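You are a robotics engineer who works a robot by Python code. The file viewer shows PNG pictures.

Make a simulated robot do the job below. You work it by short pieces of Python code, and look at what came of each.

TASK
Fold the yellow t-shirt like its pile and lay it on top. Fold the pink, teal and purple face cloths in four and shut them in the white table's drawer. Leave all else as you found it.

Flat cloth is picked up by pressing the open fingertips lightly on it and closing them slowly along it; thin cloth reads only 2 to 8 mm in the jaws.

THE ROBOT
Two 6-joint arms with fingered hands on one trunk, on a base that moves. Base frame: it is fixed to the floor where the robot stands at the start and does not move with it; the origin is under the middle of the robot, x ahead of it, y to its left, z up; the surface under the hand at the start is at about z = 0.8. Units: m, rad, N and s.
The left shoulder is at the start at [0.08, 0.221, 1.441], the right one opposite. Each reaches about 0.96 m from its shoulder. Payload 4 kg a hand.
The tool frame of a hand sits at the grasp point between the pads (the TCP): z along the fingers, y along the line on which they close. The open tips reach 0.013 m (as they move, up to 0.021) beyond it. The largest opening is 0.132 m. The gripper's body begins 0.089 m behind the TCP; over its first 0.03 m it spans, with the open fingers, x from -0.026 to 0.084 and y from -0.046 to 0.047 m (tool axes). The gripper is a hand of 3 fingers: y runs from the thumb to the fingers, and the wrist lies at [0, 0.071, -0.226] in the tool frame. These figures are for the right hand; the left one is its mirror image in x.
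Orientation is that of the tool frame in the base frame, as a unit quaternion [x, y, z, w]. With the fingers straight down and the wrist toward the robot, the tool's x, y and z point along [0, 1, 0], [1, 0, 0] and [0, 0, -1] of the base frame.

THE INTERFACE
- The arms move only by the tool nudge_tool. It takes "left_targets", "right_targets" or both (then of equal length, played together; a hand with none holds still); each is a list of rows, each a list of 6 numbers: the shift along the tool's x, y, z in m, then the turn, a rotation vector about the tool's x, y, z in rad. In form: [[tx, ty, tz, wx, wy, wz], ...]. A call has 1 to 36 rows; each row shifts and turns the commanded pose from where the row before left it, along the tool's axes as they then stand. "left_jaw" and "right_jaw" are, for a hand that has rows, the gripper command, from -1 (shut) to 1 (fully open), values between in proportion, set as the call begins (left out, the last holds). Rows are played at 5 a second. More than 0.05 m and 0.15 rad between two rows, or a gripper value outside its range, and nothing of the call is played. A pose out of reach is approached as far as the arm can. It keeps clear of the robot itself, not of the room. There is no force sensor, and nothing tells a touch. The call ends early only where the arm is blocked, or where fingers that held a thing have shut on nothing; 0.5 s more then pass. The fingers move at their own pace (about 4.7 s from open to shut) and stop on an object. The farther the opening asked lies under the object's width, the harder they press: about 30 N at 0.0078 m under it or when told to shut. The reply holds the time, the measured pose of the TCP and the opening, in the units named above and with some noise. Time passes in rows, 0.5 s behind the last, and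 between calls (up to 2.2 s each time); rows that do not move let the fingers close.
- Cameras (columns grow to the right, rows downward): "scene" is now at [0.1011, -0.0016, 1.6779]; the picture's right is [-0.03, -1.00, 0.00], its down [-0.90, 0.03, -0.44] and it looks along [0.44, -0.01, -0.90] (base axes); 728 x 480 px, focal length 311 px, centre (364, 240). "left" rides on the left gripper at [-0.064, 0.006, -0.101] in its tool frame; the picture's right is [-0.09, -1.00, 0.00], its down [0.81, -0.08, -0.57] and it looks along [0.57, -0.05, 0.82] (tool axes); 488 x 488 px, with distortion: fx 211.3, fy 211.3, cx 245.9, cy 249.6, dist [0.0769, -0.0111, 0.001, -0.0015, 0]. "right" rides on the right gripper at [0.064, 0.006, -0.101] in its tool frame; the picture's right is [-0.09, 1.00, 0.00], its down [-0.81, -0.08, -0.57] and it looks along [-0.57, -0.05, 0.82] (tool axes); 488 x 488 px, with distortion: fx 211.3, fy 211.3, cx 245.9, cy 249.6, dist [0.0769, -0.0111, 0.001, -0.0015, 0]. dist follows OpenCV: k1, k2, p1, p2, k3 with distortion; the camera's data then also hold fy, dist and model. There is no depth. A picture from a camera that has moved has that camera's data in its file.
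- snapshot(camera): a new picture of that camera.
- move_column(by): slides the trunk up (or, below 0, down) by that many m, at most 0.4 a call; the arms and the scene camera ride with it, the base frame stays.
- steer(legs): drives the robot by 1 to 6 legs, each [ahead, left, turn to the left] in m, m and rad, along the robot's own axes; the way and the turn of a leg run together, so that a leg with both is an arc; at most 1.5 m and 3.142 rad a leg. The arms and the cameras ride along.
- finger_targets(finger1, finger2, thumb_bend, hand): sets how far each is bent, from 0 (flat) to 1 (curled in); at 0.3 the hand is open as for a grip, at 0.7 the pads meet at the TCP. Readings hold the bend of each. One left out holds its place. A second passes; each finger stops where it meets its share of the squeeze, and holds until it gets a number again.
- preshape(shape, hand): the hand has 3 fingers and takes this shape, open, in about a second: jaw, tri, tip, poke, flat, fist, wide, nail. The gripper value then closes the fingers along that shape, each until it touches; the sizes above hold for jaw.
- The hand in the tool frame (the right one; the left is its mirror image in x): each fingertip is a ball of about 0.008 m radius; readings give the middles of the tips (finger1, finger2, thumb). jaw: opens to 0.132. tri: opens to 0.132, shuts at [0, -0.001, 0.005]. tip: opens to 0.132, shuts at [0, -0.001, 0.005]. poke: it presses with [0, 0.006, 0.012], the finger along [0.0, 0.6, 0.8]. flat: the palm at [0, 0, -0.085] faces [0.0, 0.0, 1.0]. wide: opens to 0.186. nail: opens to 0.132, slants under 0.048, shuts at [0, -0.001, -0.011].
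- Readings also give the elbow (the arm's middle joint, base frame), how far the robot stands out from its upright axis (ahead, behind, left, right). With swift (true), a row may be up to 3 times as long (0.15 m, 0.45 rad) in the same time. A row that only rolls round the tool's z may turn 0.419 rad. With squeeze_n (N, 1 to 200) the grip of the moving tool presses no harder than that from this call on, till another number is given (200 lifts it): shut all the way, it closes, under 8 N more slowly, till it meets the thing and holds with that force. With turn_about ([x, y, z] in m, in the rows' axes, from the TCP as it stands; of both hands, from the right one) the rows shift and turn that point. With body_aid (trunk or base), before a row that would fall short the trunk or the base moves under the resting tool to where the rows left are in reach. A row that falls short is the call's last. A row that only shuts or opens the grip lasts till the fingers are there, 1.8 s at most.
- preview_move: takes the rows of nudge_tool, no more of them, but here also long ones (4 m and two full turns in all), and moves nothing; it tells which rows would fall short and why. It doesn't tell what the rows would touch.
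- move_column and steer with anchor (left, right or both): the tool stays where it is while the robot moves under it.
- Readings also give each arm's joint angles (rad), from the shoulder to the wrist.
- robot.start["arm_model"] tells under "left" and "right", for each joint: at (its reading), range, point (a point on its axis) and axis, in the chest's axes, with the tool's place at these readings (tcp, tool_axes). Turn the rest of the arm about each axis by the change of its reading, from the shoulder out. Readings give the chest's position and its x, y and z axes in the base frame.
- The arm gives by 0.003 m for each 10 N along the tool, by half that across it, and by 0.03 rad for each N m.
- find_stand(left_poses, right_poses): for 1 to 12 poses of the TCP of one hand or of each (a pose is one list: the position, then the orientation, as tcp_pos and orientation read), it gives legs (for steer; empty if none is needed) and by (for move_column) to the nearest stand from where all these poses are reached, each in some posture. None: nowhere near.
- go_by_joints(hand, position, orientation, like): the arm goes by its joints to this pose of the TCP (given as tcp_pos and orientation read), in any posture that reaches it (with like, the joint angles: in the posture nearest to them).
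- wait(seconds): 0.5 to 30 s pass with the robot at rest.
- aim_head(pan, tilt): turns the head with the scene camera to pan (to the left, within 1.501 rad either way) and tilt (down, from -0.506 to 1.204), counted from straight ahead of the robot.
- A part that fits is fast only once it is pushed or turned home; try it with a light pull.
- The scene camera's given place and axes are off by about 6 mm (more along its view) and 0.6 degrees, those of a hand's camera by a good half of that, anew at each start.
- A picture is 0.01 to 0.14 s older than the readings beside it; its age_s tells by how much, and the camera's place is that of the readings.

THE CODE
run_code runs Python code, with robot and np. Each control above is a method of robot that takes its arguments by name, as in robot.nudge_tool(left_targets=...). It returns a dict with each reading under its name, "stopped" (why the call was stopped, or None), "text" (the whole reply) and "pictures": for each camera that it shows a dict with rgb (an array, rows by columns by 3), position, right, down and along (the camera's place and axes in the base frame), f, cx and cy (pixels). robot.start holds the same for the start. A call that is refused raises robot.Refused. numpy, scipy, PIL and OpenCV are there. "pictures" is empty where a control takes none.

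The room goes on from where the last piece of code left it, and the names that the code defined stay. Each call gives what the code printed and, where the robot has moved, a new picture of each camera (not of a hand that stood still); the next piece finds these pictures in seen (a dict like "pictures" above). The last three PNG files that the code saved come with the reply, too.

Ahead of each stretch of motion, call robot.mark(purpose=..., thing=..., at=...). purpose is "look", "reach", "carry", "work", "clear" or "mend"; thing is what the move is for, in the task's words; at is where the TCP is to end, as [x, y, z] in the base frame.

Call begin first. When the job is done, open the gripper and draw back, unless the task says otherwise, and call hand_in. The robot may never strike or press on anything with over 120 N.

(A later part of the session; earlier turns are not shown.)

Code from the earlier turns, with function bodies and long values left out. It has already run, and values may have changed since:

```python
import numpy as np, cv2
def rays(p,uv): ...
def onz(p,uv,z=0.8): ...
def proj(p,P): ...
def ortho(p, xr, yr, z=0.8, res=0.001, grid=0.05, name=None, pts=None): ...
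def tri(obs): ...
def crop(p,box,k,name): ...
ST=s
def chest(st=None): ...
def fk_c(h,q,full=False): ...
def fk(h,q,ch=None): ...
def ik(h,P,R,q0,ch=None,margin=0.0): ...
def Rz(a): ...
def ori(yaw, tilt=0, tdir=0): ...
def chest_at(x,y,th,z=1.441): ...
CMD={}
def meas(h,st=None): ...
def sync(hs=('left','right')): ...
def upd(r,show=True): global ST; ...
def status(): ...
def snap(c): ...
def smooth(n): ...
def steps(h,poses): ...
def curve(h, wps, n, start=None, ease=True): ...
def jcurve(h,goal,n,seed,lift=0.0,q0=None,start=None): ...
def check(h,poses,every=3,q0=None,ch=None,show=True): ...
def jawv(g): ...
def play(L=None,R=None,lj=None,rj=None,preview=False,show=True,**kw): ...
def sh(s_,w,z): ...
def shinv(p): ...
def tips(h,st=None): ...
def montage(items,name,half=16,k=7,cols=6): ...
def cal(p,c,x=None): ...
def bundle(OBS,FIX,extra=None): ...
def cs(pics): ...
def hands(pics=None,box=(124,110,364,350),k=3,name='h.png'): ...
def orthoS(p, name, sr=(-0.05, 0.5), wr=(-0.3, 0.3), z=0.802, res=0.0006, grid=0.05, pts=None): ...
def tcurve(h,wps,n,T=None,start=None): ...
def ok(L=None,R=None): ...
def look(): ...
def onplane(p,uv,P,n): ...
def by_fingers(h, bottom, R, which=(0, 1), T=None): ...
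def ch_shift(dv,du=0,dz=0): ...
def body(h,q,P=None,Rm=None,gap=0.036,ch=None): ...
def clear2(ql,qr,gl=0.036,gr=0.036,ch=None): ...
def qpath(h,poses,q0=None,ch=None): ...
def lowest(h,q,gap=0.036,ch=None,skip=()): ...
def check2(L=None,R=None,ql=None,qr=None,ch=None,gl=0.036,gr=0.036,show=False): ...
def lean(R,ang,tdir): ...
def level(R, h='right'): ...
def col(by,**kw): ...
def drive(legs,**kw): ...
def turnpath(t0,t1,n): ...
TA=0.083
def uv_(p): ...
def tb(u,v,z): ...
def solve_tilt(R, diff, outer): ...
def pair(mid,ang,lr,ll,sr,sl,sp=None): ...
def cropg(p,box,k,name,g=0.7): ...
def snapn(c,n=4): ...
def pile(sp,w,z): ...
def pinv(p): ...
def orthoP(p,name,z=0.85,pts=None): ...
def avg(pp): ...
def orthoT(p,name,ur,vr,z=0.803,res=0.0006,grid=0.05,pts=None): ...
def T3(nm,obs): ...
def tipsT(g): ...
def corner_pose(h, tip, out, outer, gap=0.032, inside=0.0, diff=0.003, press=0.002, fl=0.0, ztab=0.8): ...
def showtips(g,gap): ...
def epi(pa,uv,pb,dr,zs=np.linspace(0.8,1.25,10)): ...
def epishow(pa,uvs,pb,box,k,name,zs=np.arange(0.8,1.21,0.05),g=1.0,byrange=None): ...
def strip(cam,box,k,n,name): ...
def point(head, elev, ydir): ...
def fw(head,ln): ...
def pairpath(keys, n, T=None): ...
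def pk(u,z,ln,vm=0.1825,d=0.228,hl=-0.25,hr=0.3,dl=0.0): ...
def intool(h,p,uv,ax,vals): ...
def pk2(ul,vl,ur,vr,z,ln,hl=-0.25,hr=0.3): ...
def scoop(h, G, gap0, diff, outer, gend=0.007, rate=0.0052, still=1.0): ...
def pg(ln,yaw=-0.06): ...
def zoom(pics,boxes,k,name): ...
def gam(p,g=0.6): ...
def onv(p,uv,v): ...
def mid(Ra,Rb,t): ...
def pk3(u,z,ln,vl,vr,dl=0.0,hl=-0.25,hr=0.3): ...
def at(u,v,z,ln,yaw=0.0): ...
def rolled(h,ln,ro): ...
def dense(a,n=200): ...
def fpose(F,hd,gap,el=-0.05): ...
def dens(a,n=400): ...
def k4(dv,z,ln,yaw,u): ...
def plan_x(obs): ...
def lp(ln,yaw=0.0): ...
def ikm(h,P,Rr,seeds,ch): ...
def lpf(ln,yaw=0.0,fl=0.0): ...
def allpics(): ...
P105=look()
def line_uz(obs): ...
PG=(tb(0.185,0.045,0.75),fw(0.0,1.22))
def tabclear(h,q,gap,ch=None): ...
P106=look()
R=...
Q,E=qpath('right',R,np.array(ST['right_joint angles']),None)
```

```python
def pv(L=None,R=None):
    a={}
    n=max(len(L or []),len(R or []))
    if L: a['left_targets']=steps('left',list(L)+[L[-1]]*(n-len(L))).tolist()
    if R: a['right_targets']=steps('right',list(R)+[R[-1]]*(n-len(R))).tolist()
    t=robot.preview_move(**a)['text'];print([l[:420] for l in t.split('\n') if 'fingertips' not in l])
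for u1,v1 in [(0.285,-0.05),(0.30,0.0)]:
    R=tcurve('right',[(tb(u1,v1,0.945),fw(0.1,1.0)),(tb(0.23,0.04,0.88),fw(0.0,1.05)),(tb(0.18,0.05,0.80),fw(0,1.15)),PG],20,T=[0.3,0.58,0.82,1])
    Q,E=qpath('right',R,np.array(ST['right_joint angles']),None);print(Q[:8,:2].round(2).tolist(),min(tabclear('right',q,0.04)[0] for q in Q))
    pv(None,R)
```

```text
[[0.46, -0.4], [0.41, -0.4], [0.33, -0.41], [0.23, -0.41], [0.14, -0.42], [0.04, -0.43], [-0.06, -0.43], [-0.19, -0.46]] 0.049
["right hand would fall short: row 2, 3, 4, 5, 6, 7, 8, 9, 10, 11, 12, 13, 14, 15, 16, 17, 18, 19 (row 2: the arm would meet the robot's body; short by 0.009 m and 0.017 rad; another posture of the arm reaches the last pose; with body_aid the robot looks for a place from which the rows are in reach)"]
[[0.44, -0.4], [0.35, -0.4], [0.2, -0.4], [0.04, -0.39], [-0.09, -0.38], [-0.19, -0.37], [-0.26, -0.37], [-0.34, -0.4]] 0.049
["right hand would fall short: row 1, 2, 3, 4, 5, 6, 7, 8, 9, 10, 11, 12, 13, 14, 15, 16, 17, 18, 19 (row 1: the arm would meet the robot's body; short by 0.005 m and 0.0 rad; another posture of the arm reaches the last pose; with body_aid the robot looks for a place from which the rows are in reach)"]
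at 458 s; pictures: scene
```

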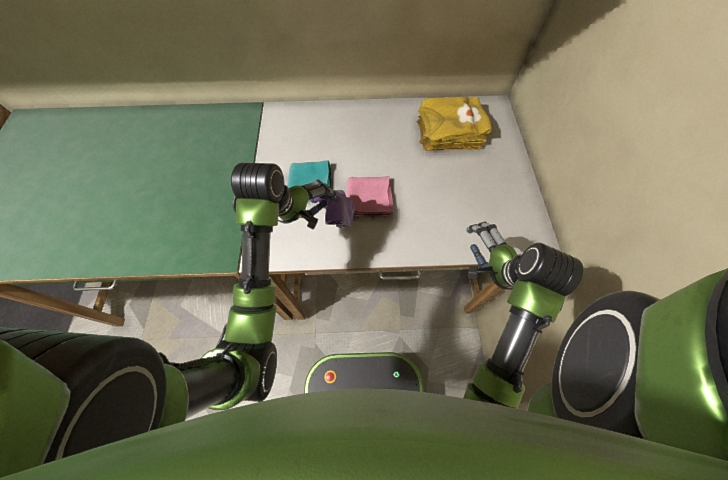

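```python
p_,R_=CMD['right']
for d in [(0.01,0,0),(0.03,0,0),(0,0.03,0),(0.02,0.04,0),(0,-0.03,0),(0,0,0.03),(0,0,-0.03),(0.03,0,-0.02),(-0.01,0,0)]:
    print(d,end=' ');pv(None,[(p_+Rz(TA)@np.array(d,float),R_)])
```

```text
(0.01, 0, 0) ['every row is in reach']
(0.03, 0, 0) ['every row is in reach']
(0, 0.03, 0) ["right hand would fall short: row 1 (row 1: the arm would meet the robot's body; short by 0.03 m and 0.0 rad; the last pose is in reach with the trunk moved by -0.05 m; with body_aid the robot looks for a place from which the rows are in reach)"]
(0.02, 0.04, 0) ["right hand would fall short: row 1 (row 1: the arm would meet the robot's body; short by 0.042 m and 0.0 rad; another posture of the arm reaches the last pose; with body_aid the robot looks for a place from which the rows are in reach)"]
(0, -0.03, 0) ['every row is in reach']
(0, 0, 0.03) ['every row is in reach']
(0, 0, -0.03) ["right hand would fall short: row 1 (row 1: the arm would meet the robot's body; short by 0.03 m and 0.0 rad; the last pose is in reach with the trunk moved by -0.05 m; with body_aid the robot looks for a place from which the rows are in reach)"]
(0.03, 0, -0.02) ['every row is in reach']
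(-0.01, 0, 0) ["right hand would fall short: row 1 (row 1: the arm would meet the robot's body; short by 0.01 m and 0.0 rad; the last pose is in reach with the trunk moved by -0.05 m; with body_aid the robot looks for a place from which the rows are in reach)"]
at 458 s; pictures: scene
```

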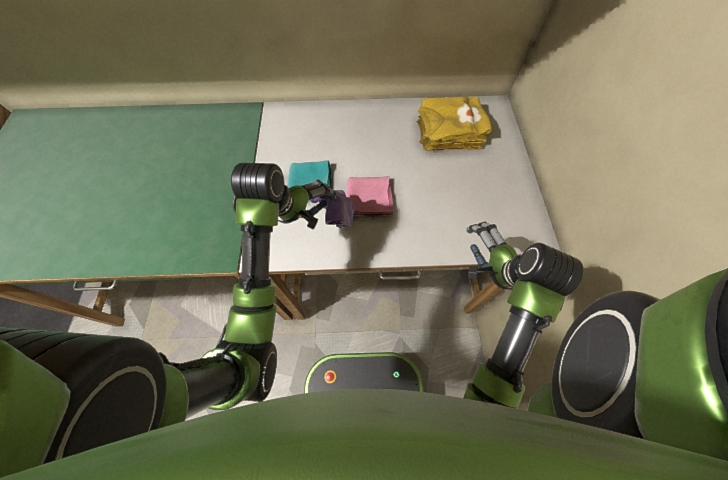

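```python
import re
def pvq(h,Qs):
    ps=[fk(h,q)[:2] for q in Qs]
    t=robot.preview_move(**{h+'_targets':steps(h,ps).tolist()})['text']
    m=re.search(r'fall short: row (\d+).*?\(row \d+: ([^;]*);',t)
    return (int(m.group(1)),m.group(2)) if m else (None,t.split('\n')[0])
qc=np.array(ST['right_joint angles'],float)
for q0t in (0.2,0.0,-0.3,-0.6,-1.0,-1.4,-1.8):
    qa=qc.copy();qa[1]=-0.1;qa[3]=2.0
    qb=qa.copy();qb[0]=q0t;qb[4]=-0.2;qb[6]=-q0t*0.9;qb[5]=-1.4
    Qs=[qc+(qa-qc)*t for t in (0.33,0.66,1)]+[qa+(qb-qa)*t for t in np.linspace(0.125,1,8)]
    q1s=np.arange(-0.15,-1.05,-0.05)
    for q1 in q1s:
        q=qb.copy();q[1]=q1;q[3]=1.8;q[5]=-1.2;Qs.append(q)
    i,why=pvq('right',Qs)
    print(q0t,i,why,None if i is None or i<12 else round(q1s[i-12],2))
```

```text
0.2 22 the arm would meet the robot's body -0.65
0.0 None every row is in reach None
-0.3 None every row is in reach None
-0.6 26 the arm can't take that pose from this posture -0.85
-1.0 27 joint 1 at its end (1 is at the shoulder) -0.9
-1.4 10 the arm would meet the other arm None
-1.8 9 the arm would meet the other arm None
at 458 s; pictures: scene
```

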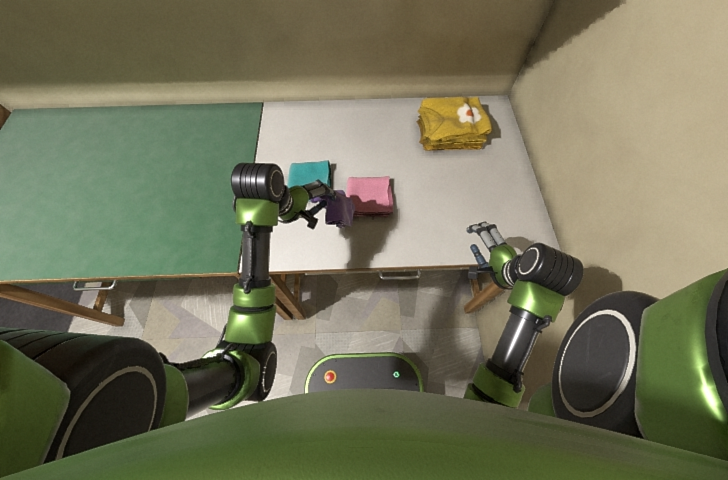

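```python
def way(n,du): return tcurve('right',[(tb(0.262+du,-0.09,0.95),fw(0.2,1.0)),(tb(0.255+du,-0.02,0.925),fw(0.08,1.02)),(tb(0.215,0.035,0.865),fw(0.0,1.07)),(tb(0.18,0.047,0.795),fw(0,1.15)),PG],n,T=[0.16,0.38,0.64,0.85,1])
for du in (0.025,0.04):
    R=way(21,du);pv(None,R)
    Q,E=qpath('right',R,np.array(ST['right_joint angles']),None);print(Q[:9,:2].round(2).tolist(),min(tabclear('right',q,0.04)[0] for q in Q))
path=[(tb(u,0.05,0.727),fw(0,ln)) for u,ln in zip(np.linspace(0.255,0.015,12),np.linspace(1.22,0.85,12))]
pv(None,R+path)
Q,E=qpath('right',R+path,np.array(ST['right_joint angles']),None);print(Q[-12:].round(2),E[-12:].round(4))
```

```text
['every row is in reach']
[[0.46, -0.4], [0.41, -0.39], [0.34, -0.39], [0.26, -0.39], [0.17, -0.4], [0.06, -0.43], [-0.05, -0.44], [-0.15, -0.46], [-0.24, -0.48]] 0.049
['every row is in reach']
[[0.46, -0.4], [0.41, -0.38], [0.33, -0.36], [0.24, -0.34], [0.16, -0.36], [0.06, -0.38], [-0.04, -0.4], [-0.14, -0.41], [-0.23, -0.43]] 0.049
['every row is in reach']
[[-0.69 -0.41  0.    1.6  -0.45 -0.82  0.94]
 [-0.76 -0.45  0.    1.64 -0.43 -0.87  0.98]
 [-0.83 -0.49  0.    1.68 -0.41 -0.92  1.03]
 [-0.91 -0.52  0.    1.72 -0.4  -0.97  1.09]
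 [-1.   -0.55  0.    1.75 -0.38 -1.02  1.16]
 [-1.1  -0.57  0.    1.78 -0.36 -1.07  1.24]
 [-1.21 -0.6   0.    1.81 -0.33 -1.12  1.34]
 [-1.33 -0.61  0.    1.83 -0.3  -1.16  1.44]
 [-1.45 -0.63  0.    1.85 -0.27 -1.21  1.54]
 [-1.58 -0.63  0.    1.87 -0.23 -1.25  1.65]
 [-1.71 -0.64  0.    1.89 -0.19 -1.28  1.76]
 [-1.83 -0.63  0.    1.9  -0.15 -1.31  1.87]] [0. 0. 0. 0. 0. 0. 0. 0. 0. 0. 0. 0.]
at 458 s; pictures: scene
```

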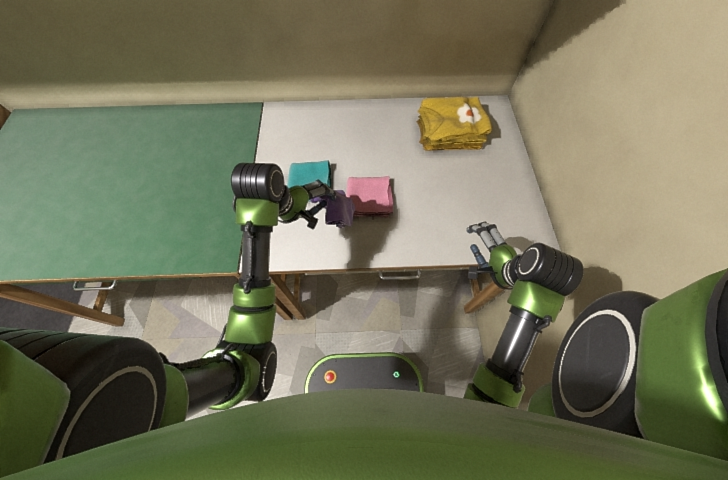

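```python
R=way(21,0.032);pv(None,R)
robot.mark(purpose='reach',thing="white table's drawer",at=tb(0.255,0.047,0.726).tolist())
r=play(None,R)
P106=look()
Z=zoom([gam(P106['right'],0.7),gam(P106['scene'],0.7)],[(150,100,370,350),(360,250,440,320)],[4,8],'z.png')
```

```text
['every row is in reach']
left p [0.3659 0.2591 0.9647] dp(mm) [-0.5 -0.1 -0.1] drot [ 0.    -0.005 -0.002] gap 0.0137 q [-0.1, 0.05, 0.0, 2.04, 0.17, -1.92, -0.7]
right p [0.1815 0.06   0.7496] dp(mm) [ 0.9 -0.2 -0.4] drot [-0.002 -0.003 -0.003] gap 0.0364 q [-1.02, -0.56, 0.0, 1.75, -0.55, -0.97, 1.28]
t 462.2 base [-0.167, 0.1377, 0.079] chest z 1.3927
at 462 s; pictures: scene, right, z.png
```

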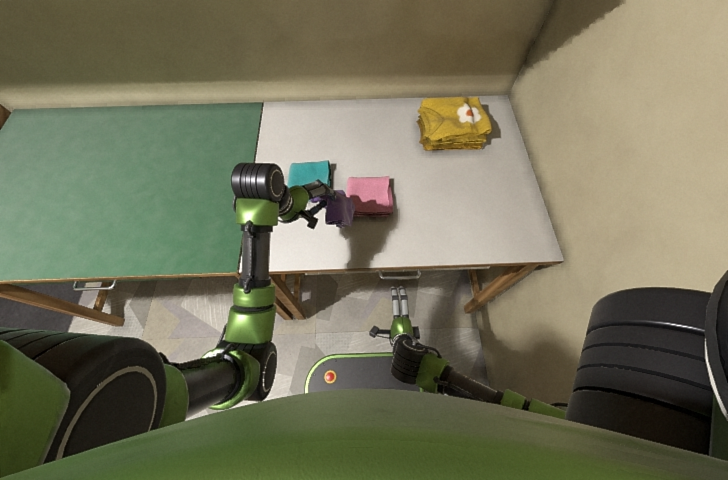

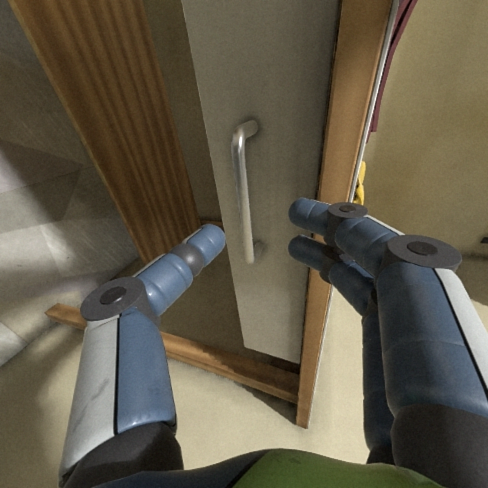

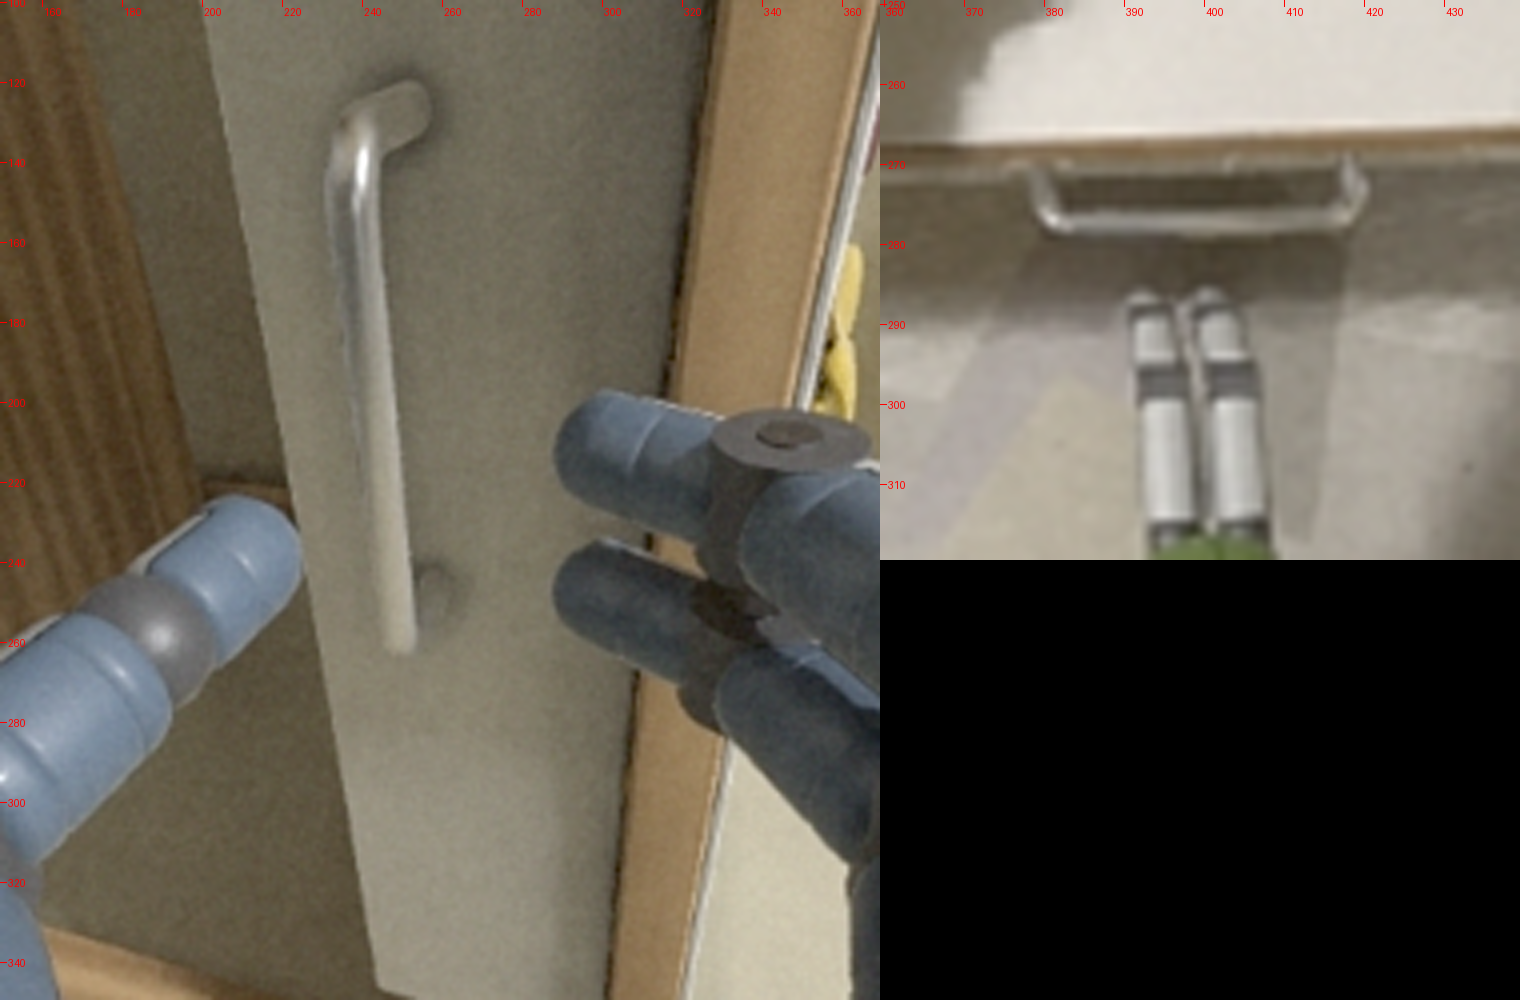

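```python
print('bar',line_uz([Z(373,400),Z(1190,221)]),line_uz([Z(392,560),Z(1290,218)]),line_uz([Z(357,230),Z(1090,222)]))
Zo=zoom([gam(P105['right'],0.7)],[(0,20,80,110)],[9],'z2.png')
print('lower edge',line_uz([Z(272,400),Z(1200,170)]),line_uz([Z(272,400),Zo(365,600)]))
print('top lower edge',line_uz([Z(680,300),Zo(400,450)]),'top edge',line_uz([Z(822,300),Zo(530,450)]))
def onu(p,uv,u):
    d=Rz(-TA)@rays(p,np.array(uv))[0];o=Rz(-TA)@np.array(p['position']);return (o+d*(u-o[0])/d[0]).round(4)
for u in (0.275,0.28,0.285): print(u,'feet',onu(*Z(410,108),u),onu(*Z(435,592),u),'corner',onu(*Z(378,987),u),'top',onu(*Z(676,300),u))
print(uv_(np.array(P106['right']['position'])))
```

```text
bar [0.2558 0.7148] [0.2557 0.7153] [0.2565 0.7151]
lower edge [0.294  0.6675] [0.2881 0.6709]
top lower edge [0.2563 0.7761] top edge [0.256  0.7985]
0.275 feet [0.275  0.0894 0.7211] [ 0.275  -0.0261  0.719 ] corner [ 0.275  -0.2418  0.679 ] top [0.275  0.0535 0.7743]
0.28 feet [0.28   0.0889 0.7193] [ 0.28   -0.0298  0.7172] corner [ 0.28   -0.2515  0.6761] top [0.28   0.052  0.7741]
0.285 feet [0.285  0.0884 0.7176] [ 0.285  -0.0335  0.7154] corner [ 0.285  -0.2611  0.6732] top [0.285  0.0504 0.7738]
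[0.093 0.109 0.785]
at 462 s; pictures: z2.png
```

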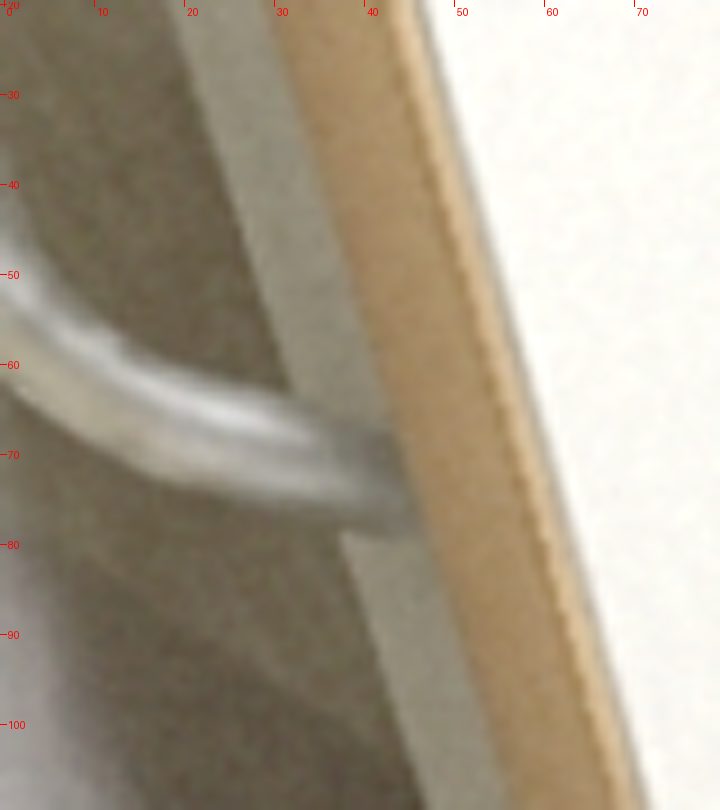

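```python
p_,R_=meas('right');o=R_.T@(np.array(P106['right']['position'])-p_)
kn=[]
for uv in [(346,208),(410,249),(113,297),(190,257)]:
    d=R_.T@rays(P106['right'],np.array(uv,float))[0];x=0.021 if uv[0]>250 else 0.009
    kn.append(o+d*(x-o[0])/d[0]);print(kn[-1].round(4))
for ln in (1.1,1.22,1.35):
    Rg=fw(0,ln);P_=tb(0.256,0.047,0.715)+Rg@np.array([0,0,0.007])
    print(ln,[np.round(uv_(P_+Rg@k),3)[[0,2]].tolist() for k in kn[:2]],np.round(uv_(P_+Rg@np.array([0,0.021,0.005])),3))
```

```text
[ 0.021   0.0405 -0.0129]
[ 0.021   0.0472 -0.0447]
[ 0.009  -0.0525 -0.0448]
[ 0.009  -0.0293 -0.0238]
1.1 [[0.269, 0.754], [0.244, 0.774]] [0.276 0.047 0.728]
1.22 [[0.264, 0.755], [0.237, 0.772]] [0.274 0.047 0.731]
1.35 [[0.259, 0.756], [0.23, 0.769]] [0.272 0.047 0.733]
at 462 s; pictures: none, as the robot has not moved
```

```python
Rg=fw(0,1.25);GH=(tb(0.256,0.047,0.715)+Rg@np.array([0,0,0.0065]),Rg)
R=curve('right',[(GH[0]-0.035*Rg[:,2],Rg),GH],9)
pv(None,R)
r=play(None,R,rj=0.028)
P107=look()
Z=zoom([gam(P107['right'],0.7),gam(P107['scene'],0.7)],[(150,100,370,350),(360,250,440,320)],[4,8],'z.png')
print('bar',line_uz([Z(0,0)[:1]+(np.array([0,0]),)]*0+[(P106['right'],np.array([242.75,199.5])),(P106['scene'],np.array([398.25,277.1]))]))
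```

```text
['every row is in reach']
left p [0.3658 0.2593 0.9648] dp(mm) [-0.6  0.1  0. ] drot [ 0.    -0.005 -0.002] gap 0.0137 q [-0.1, 0.05, 0.0, 2.05, 0.17, -1.92, -0.7]
right p [0.2584 0.0681 0.713 ] dp(mm) [ 1.  -0.5  0. ] drot [-0.002 -0.    -0.005] gap 0.0266 q [-0.68, -0.39, 0.0, 1.52, -0.51, -0.75, 0.99]
t 464.4 base [-0.167, 0.1377, 0.079] chest z 1.3927
bar [0.2559 0.7148]
at 464 s; pictures: scene, right, z.png
```

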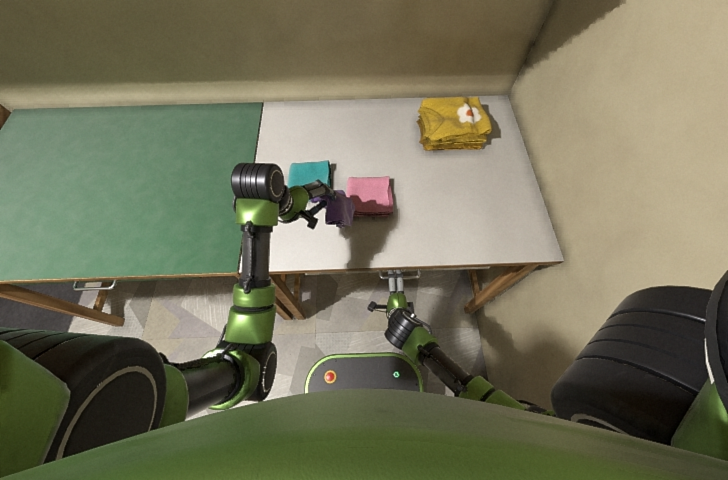

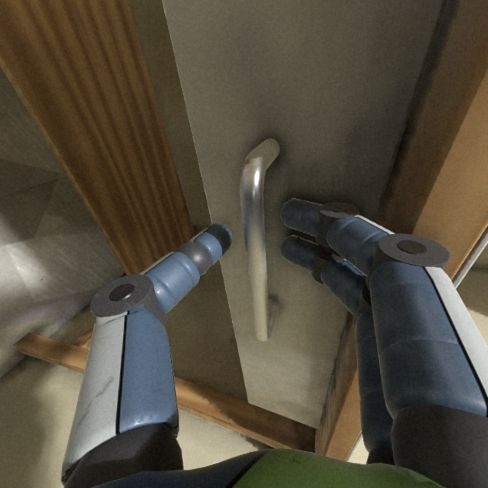

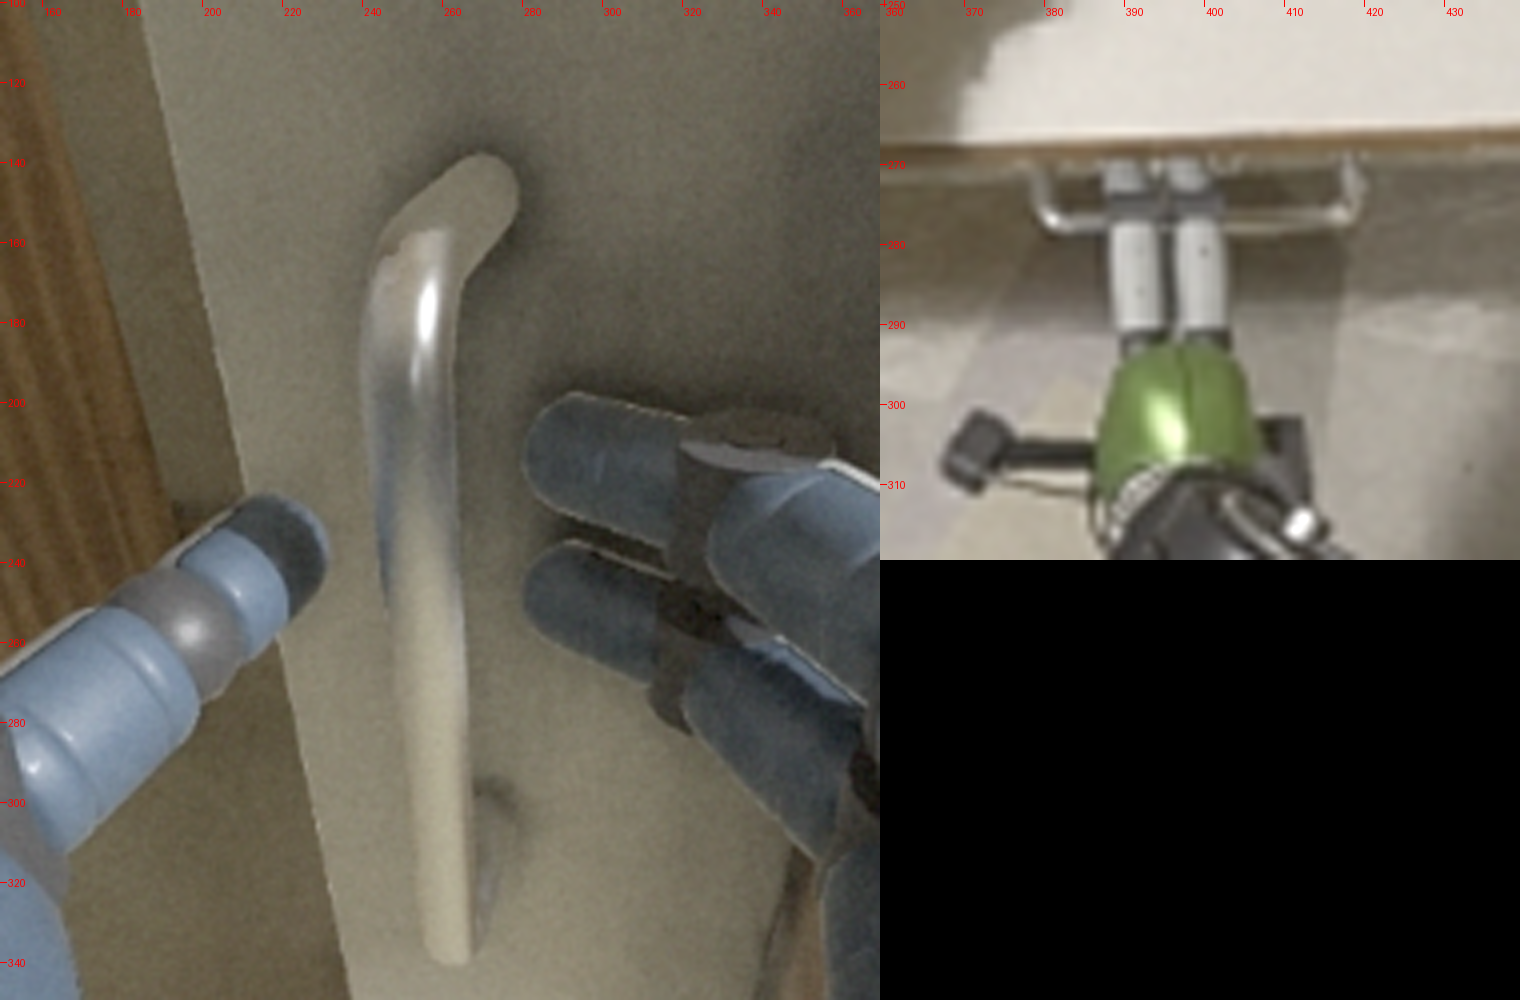

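```python
def hp(d,ln): Rk=fw(0,ln);return (tb(0.256-d,0.047,0.715)+Rk@np.array([0,0,0.0065]),Rk)
robot.mark(purpose='work',thing="white table's drawer",at=hp(0.235,0.85)[0].tolist())
r=play(None,[GH]*5,rj=0.0)
print(ST['right_fingertips'])
R=curve('right',[hp(0.035,1.22)],7)
r=play(None,R)
print(ST['right_fingertips'])
P108=look()
Z=zoom([gam(P108['right'],0.7),gam(P108['scene'],0.7)],[(150,100,370,350),(290,250,510,320)],[3,4],'z.png')
```

```text
left p [0.3662 0.2593 0.9647] dp(mm) [-0.2  0.1 -0.1] drot [ 0.    -0.005 -0.002] gap 0.0137 q [-0.1, 0.05, 0.0, 2.05, 0.17, -1.92, -0.7]
right p [0.2596 0.0679 0.7108] dp(mm) [ 2.2 -0.7 -2.2] drot [-0.003  0.002 -0.005] gap 0.0 q [-0.68, -0.39, 0.0, 1.51, -0.51, -0.75, 0.99]
t 466.3 base [-0.167, 0.1378, 0.079] chest z 1.3926
[[0.0122, 0.0011, 0.0031], [-0.0113, 0.0009, 0.0031], [0.0002, -0.0023, 0.0017]]
left p [0.3665 0.2589 0.9645] dp(mm) [ 0.1 -0.3 -0.3] drot [ 0.002 -0.003  0.   ] gap 0.0137 q [-0.1, 0.05, 0.0, 2.05, 0.17, -1.92, -0.7]
right p [0.2274 0.0656 0.7105] dp(mm) [ 5.  -0.1 -2.3] drot [ 0.003 -0.001 -0.003] gap 0.0 q [-0.79, -0.44, 0.0, 1.56, -0.52, -0.8, 1.1]
t 468.1 base [-0.167, 0.1377, 0.079] chest z 1.3927
[[0.0122, 0.0011, 0.0031], [-0.0113, 0.0009, 0.0031], [0.0002, -0.0023, 0.0017]]
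at 468 s; pictures: scene, right, z.png
```

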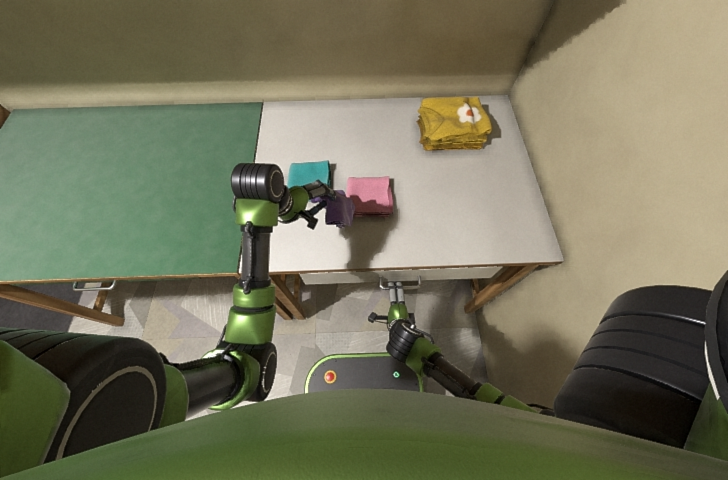

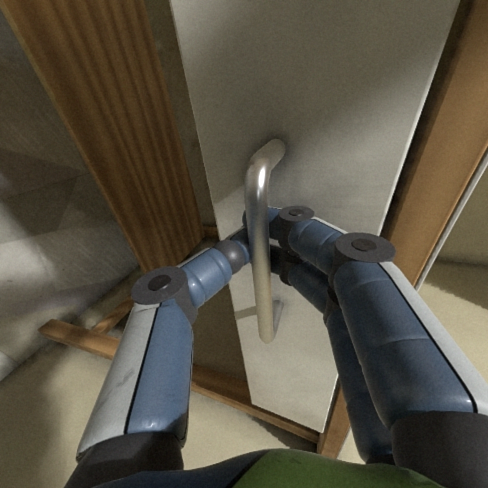

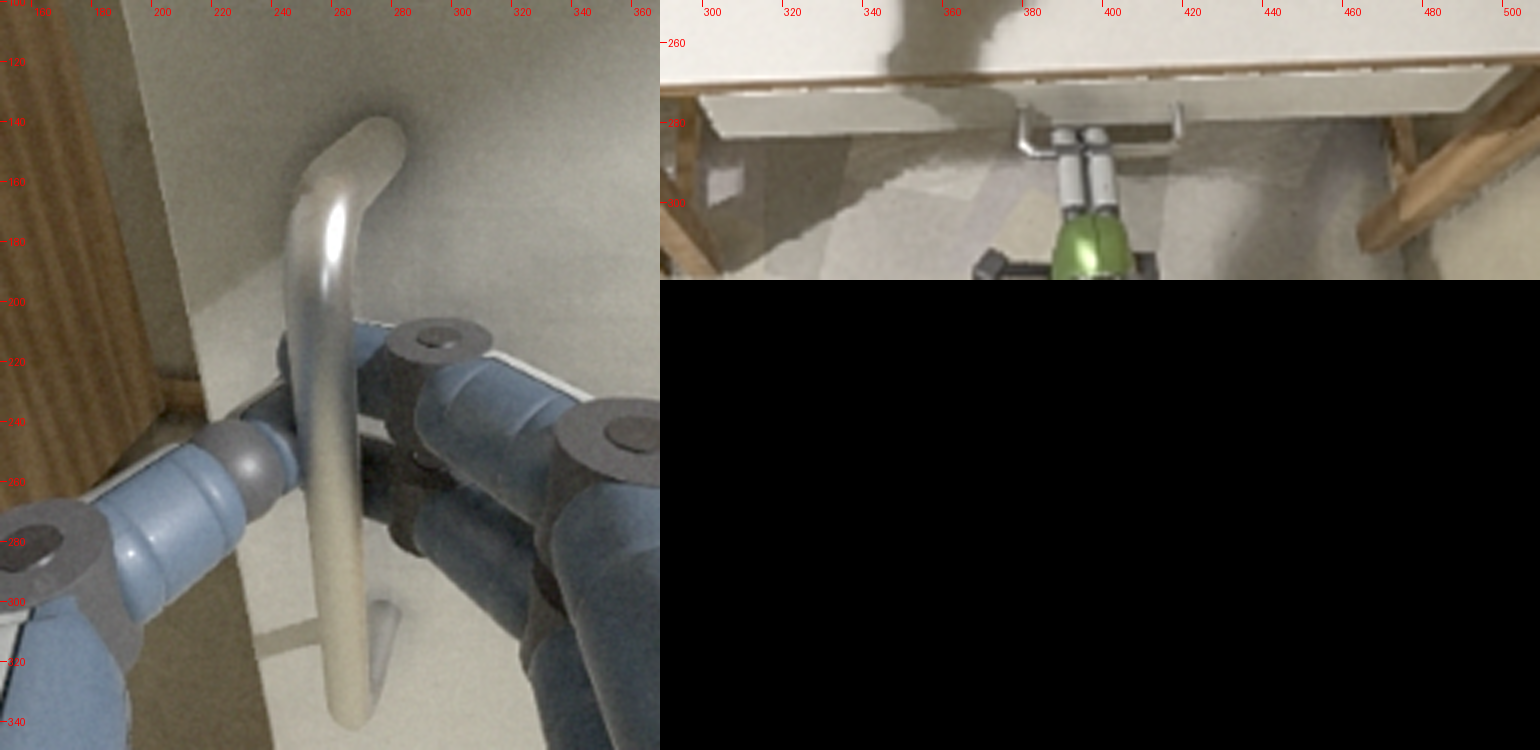

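```python
def hp(d,ln): Rk=fw(0,ln);return (tb(0.256-d,0.047,0.7145)+Rk@np.array([0,0,0.009]),Rk)
R=curve('right',[hp(0.10,1.12),hp(0.175,0.98)],13)
pv(None,R)
r=play(None,R)
P109=look()
Z=zoom([gam(P109['scene'],0.7)],[(280,240,530,360)],[6],'z.png')
```

```text
['every row is in reach']
left p [0.3664 0.259  0.9644] dp(mm) [-0.  -0.2 -0.4] drot [ 0.002 -0.003  0.   ] gap 0.0137 q [-0.1, 0.05, 0.0, 2.05, 0.17, -1.92, -0.7]
right p [0.0883 0.0541 0.7073] dp(mm) [ 4.  -0.1 -2.2] drot [ 0.001 -0.004 -0.006] gap 0.0 q [-1.44, -0.6, 0.0, 1.76, -0.32, -1.14, 1.57]
t 471.1 base [-0.167, 0.1378, 0.079] chest z 1.3927
at 471 s; pictures: scene, right, z.png
```

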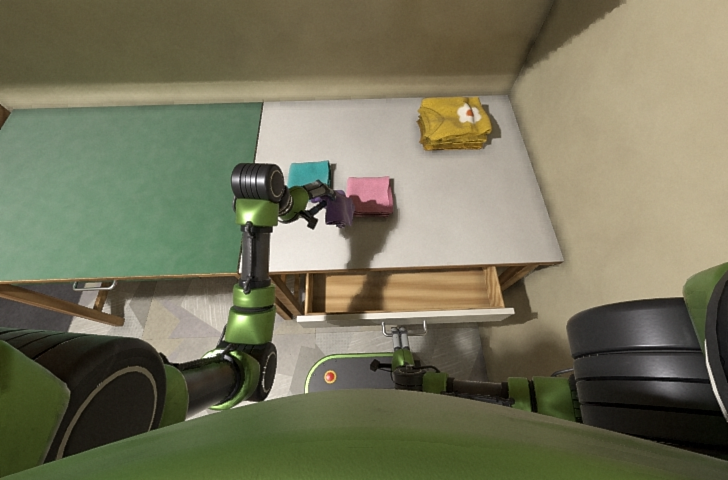

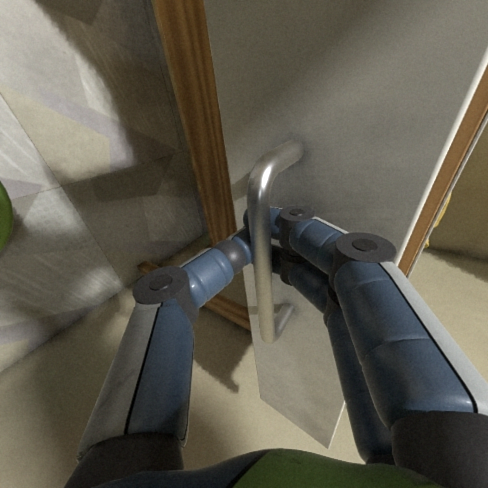

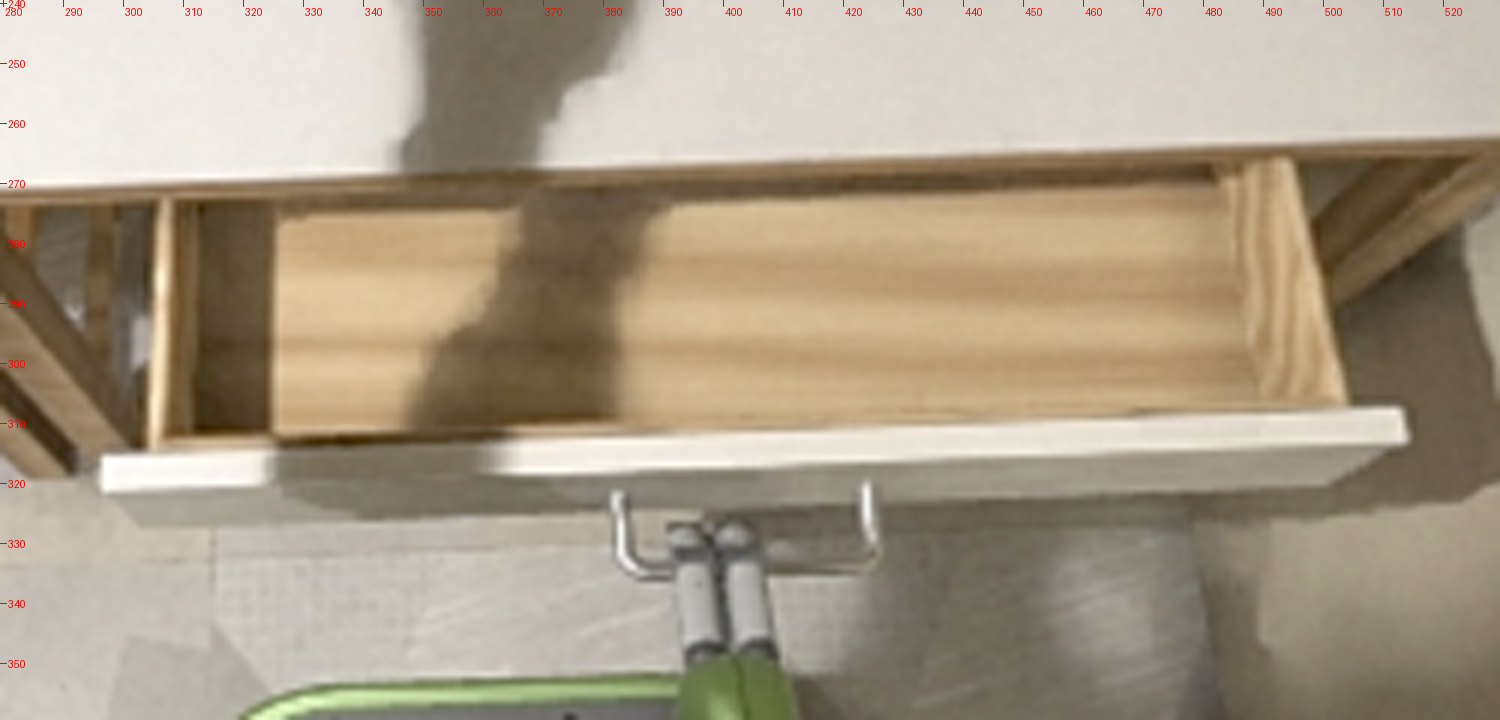

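```python
def oz(q,z,ZZ=None):
    p,uv=(ZZ or Z)(*q);return np.round(uv_(onz(p,np.array(uv),z)[0]),3).tolist()
for z in (0.76,0.77): print('front top',z,[oz(q,z) for q in [(101,455),(101,491),(1402,408),(1410,442)]])
print('front bottom',[oz(q,0.672) for q in [(138,527),(1328,485)]])
for z in (0.75,0.76): print('side tops',z,[oz(q,z) for q in [(150,440),(165,440),(1330,400),(1345,400),(170,205),(1278,160)]])
for z in (0.68,0.69,0.70): print('floor',z,[oz(q,z) for q in [(192,425),(198,210),(1262,400),(1228,180)]])
print('inner front',[oz(q,0.755) for q in [(350,434),(1000,414)]])
for d,ln in [(0.22,0.9),(0.235,0.87),(0.245,0.82),(0.255,0.78)]:
    print(d,ln,ikm('right',*hp(d,ln),[ST['right_joint angles']],None))
```

```text
front top 0.76 [[0.138, 0.328, 0.76], [0.121, 0.327, 0.76], [0.141, -0.283, 0.76], [0.125, -0.282, 0.76]]
front top 0.77 [[0.136, 0.326, 0.77], [0.119, 0.325, 0.77], [0.139, -0.278, 0.77], [0.123, -0.278, 0.77]]
front bottom [[0.121, 0.326, 0.672], [0.123, -0.279, 0.672]]
side tops 0.75 [[0.146, 0.308, 0.75], [0.146, 0.301, 0.75], [0.148, -0.254, 0.75], [0.148, -0.261, 0.75], [0.264, 0.304, 0.75], [0.271, -0.255, 0.75]]
side tops 0.76 [[0.144, 0.306, 0.76], [0.144, 0.299, 0.76], [0.146, -0.249, 0.76], [0.146, -0.257, 0.76], [0.26, 0.302, 0.76], [0.267, -0.251, 0.76]]
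floor 0.68 [[0.17, 0.299, 0.68], [0.286, 0.301, 0.68], [0.166, -0.251, 0.68], [0.286, -0.257, 0.68]]
floor 0.69 [[0.167, 0.298, 0.69], [0.282, 0.299, 0.69], [0.163, -0.247, 0.69], [0.282, -0.253, 0.69]]
floor 0.7 [[0.165, 0.296, 0.7], [0.279, 0.298, 0.7], [0.161, -0.242, 0.7], [0.279, -0.249, 0.7]]
inner front [[0.145, 0.213, 0.755], [0.145, -0.094, 0.755]]
0.22 0.9 ([-1.7, -0.62, 0.0, 1.81, -0.21, -1.23, 1.77], np.float64(0.0))
0.235 0.87 ([-1.77, -0.62, 0.0, 1.83, -0.18, -1.25, 1.83], np.float64(0.0))
0.245 0.82 ([-1.77, -0.63, 0.0, 1.85, -0.12, -1.25, 1.81], np.float64(0.0))
0.255 0.78 ([-1.79, -0.63, 0.0, 1.86, -0.08, -1.25, 1.81], np.float64(0.0))
at 471 s; pictures: none, as the robot has not moved
```

```python
for d,ln in [(0.2,0.925),(0.224,0.87),(0.247,0.82)]:
    R=curve('right',[hp(d,ln)],3,ease=False)
    r=play(None,R,show=False)
    dp=(meas('right')[0]-CMD['right'][0])*1000;print(d,dp.round(1),r.get('stopped'))
    if np.linalg.norm(dp)>8 or r.get('stopped'): break
status()
P110=look()
Z=zoom([gam(P110['scene'],0.7)],[(280,250,530,380)],[6],'z.png')
```

```text
0.2 [ 4.5 -0.2 -2.5] None
0.224 [ 4.1 -0.2 -2.8] None
0.247 [ 3.8 -0.2 -3. ] None
left p [0.3664 0.2589 0.9645] dp(mm) [-0.  -0.3 -0.3] drot [ 0.    -0.005 -0.002] gap 0.0137 q [-0.1, 0.05, 0.0, 2.05, 0.17, -1.92, -0.7]
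right p [0.0154 0.0479 0.7054] dp(mm) [ 3.8 -0.2 -3. ] drot [ 0.001 -0.005 -0.004] gap 0.0 q [-1.8, -0.62, 0.0, 1.84, -0.13, -1.25, 1.84]
t 474.3 base [-0.167, 0.1377, 0.079] chest z 1.3927
at 474 s; pictures: scene, right, z.png
```

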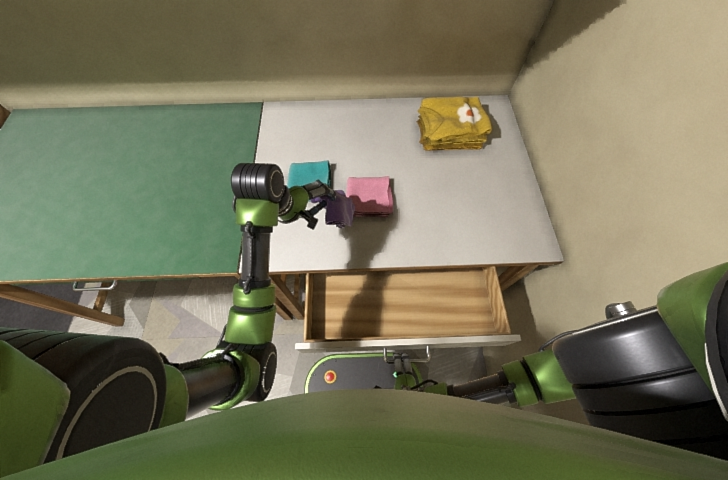

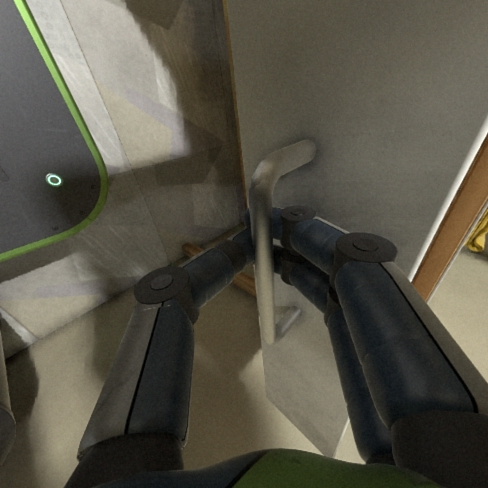

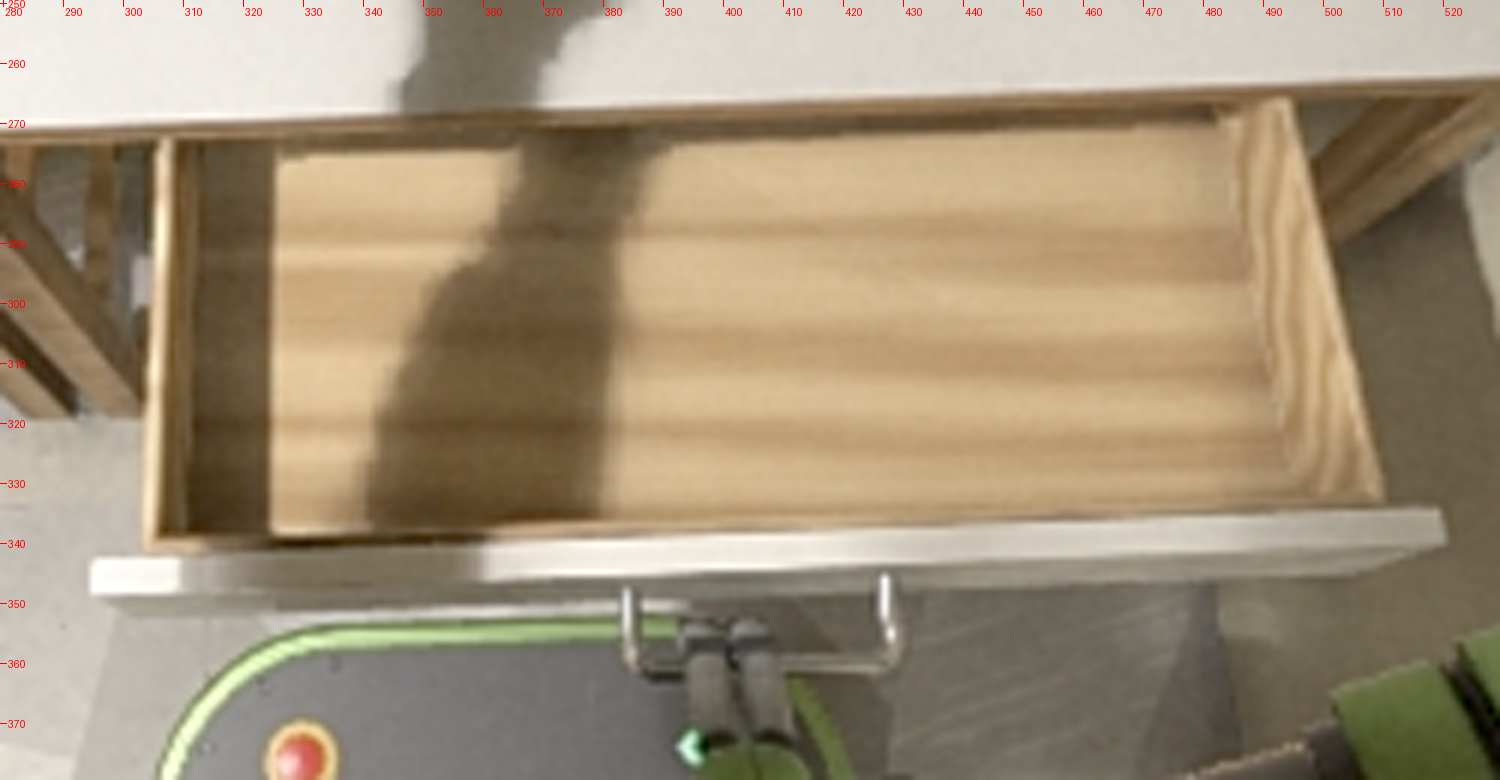

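```python
print('inner front',[oz(q,0.755) for q in [(300,534),(900,513),(1300,499)]],'panel',[oz(q,0.762) for q in [(91,561),(91,594),(1440,508)]])
for z in (0.68,0.69,0.70): print('floor',z,[oz(q,z) for q in [(188,525),(198,150),(1297,490),(1226,125)]])
print('side tops',[oz(q,0.755) for q in [(160,535),(1370,492)]])
Z=zoom([gam(P110['scene'],0.6),gam(P110['left'],0.55)],[(300,175,370,240),(220,50,410,330)],[10,3],'z.png')
```

```text
inner front [[0.073, 0.235, 0.755], [0.074, -0.038, 0.755], [0.075, -0.222, 0.755]] panel [[0.064, 0.328, 0.762], [0.05, 0.327, 0.762], [0.068, -0.281, 0.762]]
floor 0.68 [[0.091, 0.298, 0.68], [0.286, 0.301, 0.68], [0.09, -0.253, 0.68], [0.283, -0.256, 0.68]]
floor 0.69 [[0.089, 0.296, 0.69], [0.282, 0.299, 0.69], [0.089, -0.248, 0.69], [0.28, -0.251, 0.69]]
floor 0.7 [[0.088, 0.295, 0.7], [0.279, 0.298, 0.7], [0.087, -0.244, 0.7], [0.276, -0.247, 0.7]]
side tops [[0.075, 0.299, 0.755], [0.077, -0.254, 0.755]]
at 474 s; pictures: z.png
```

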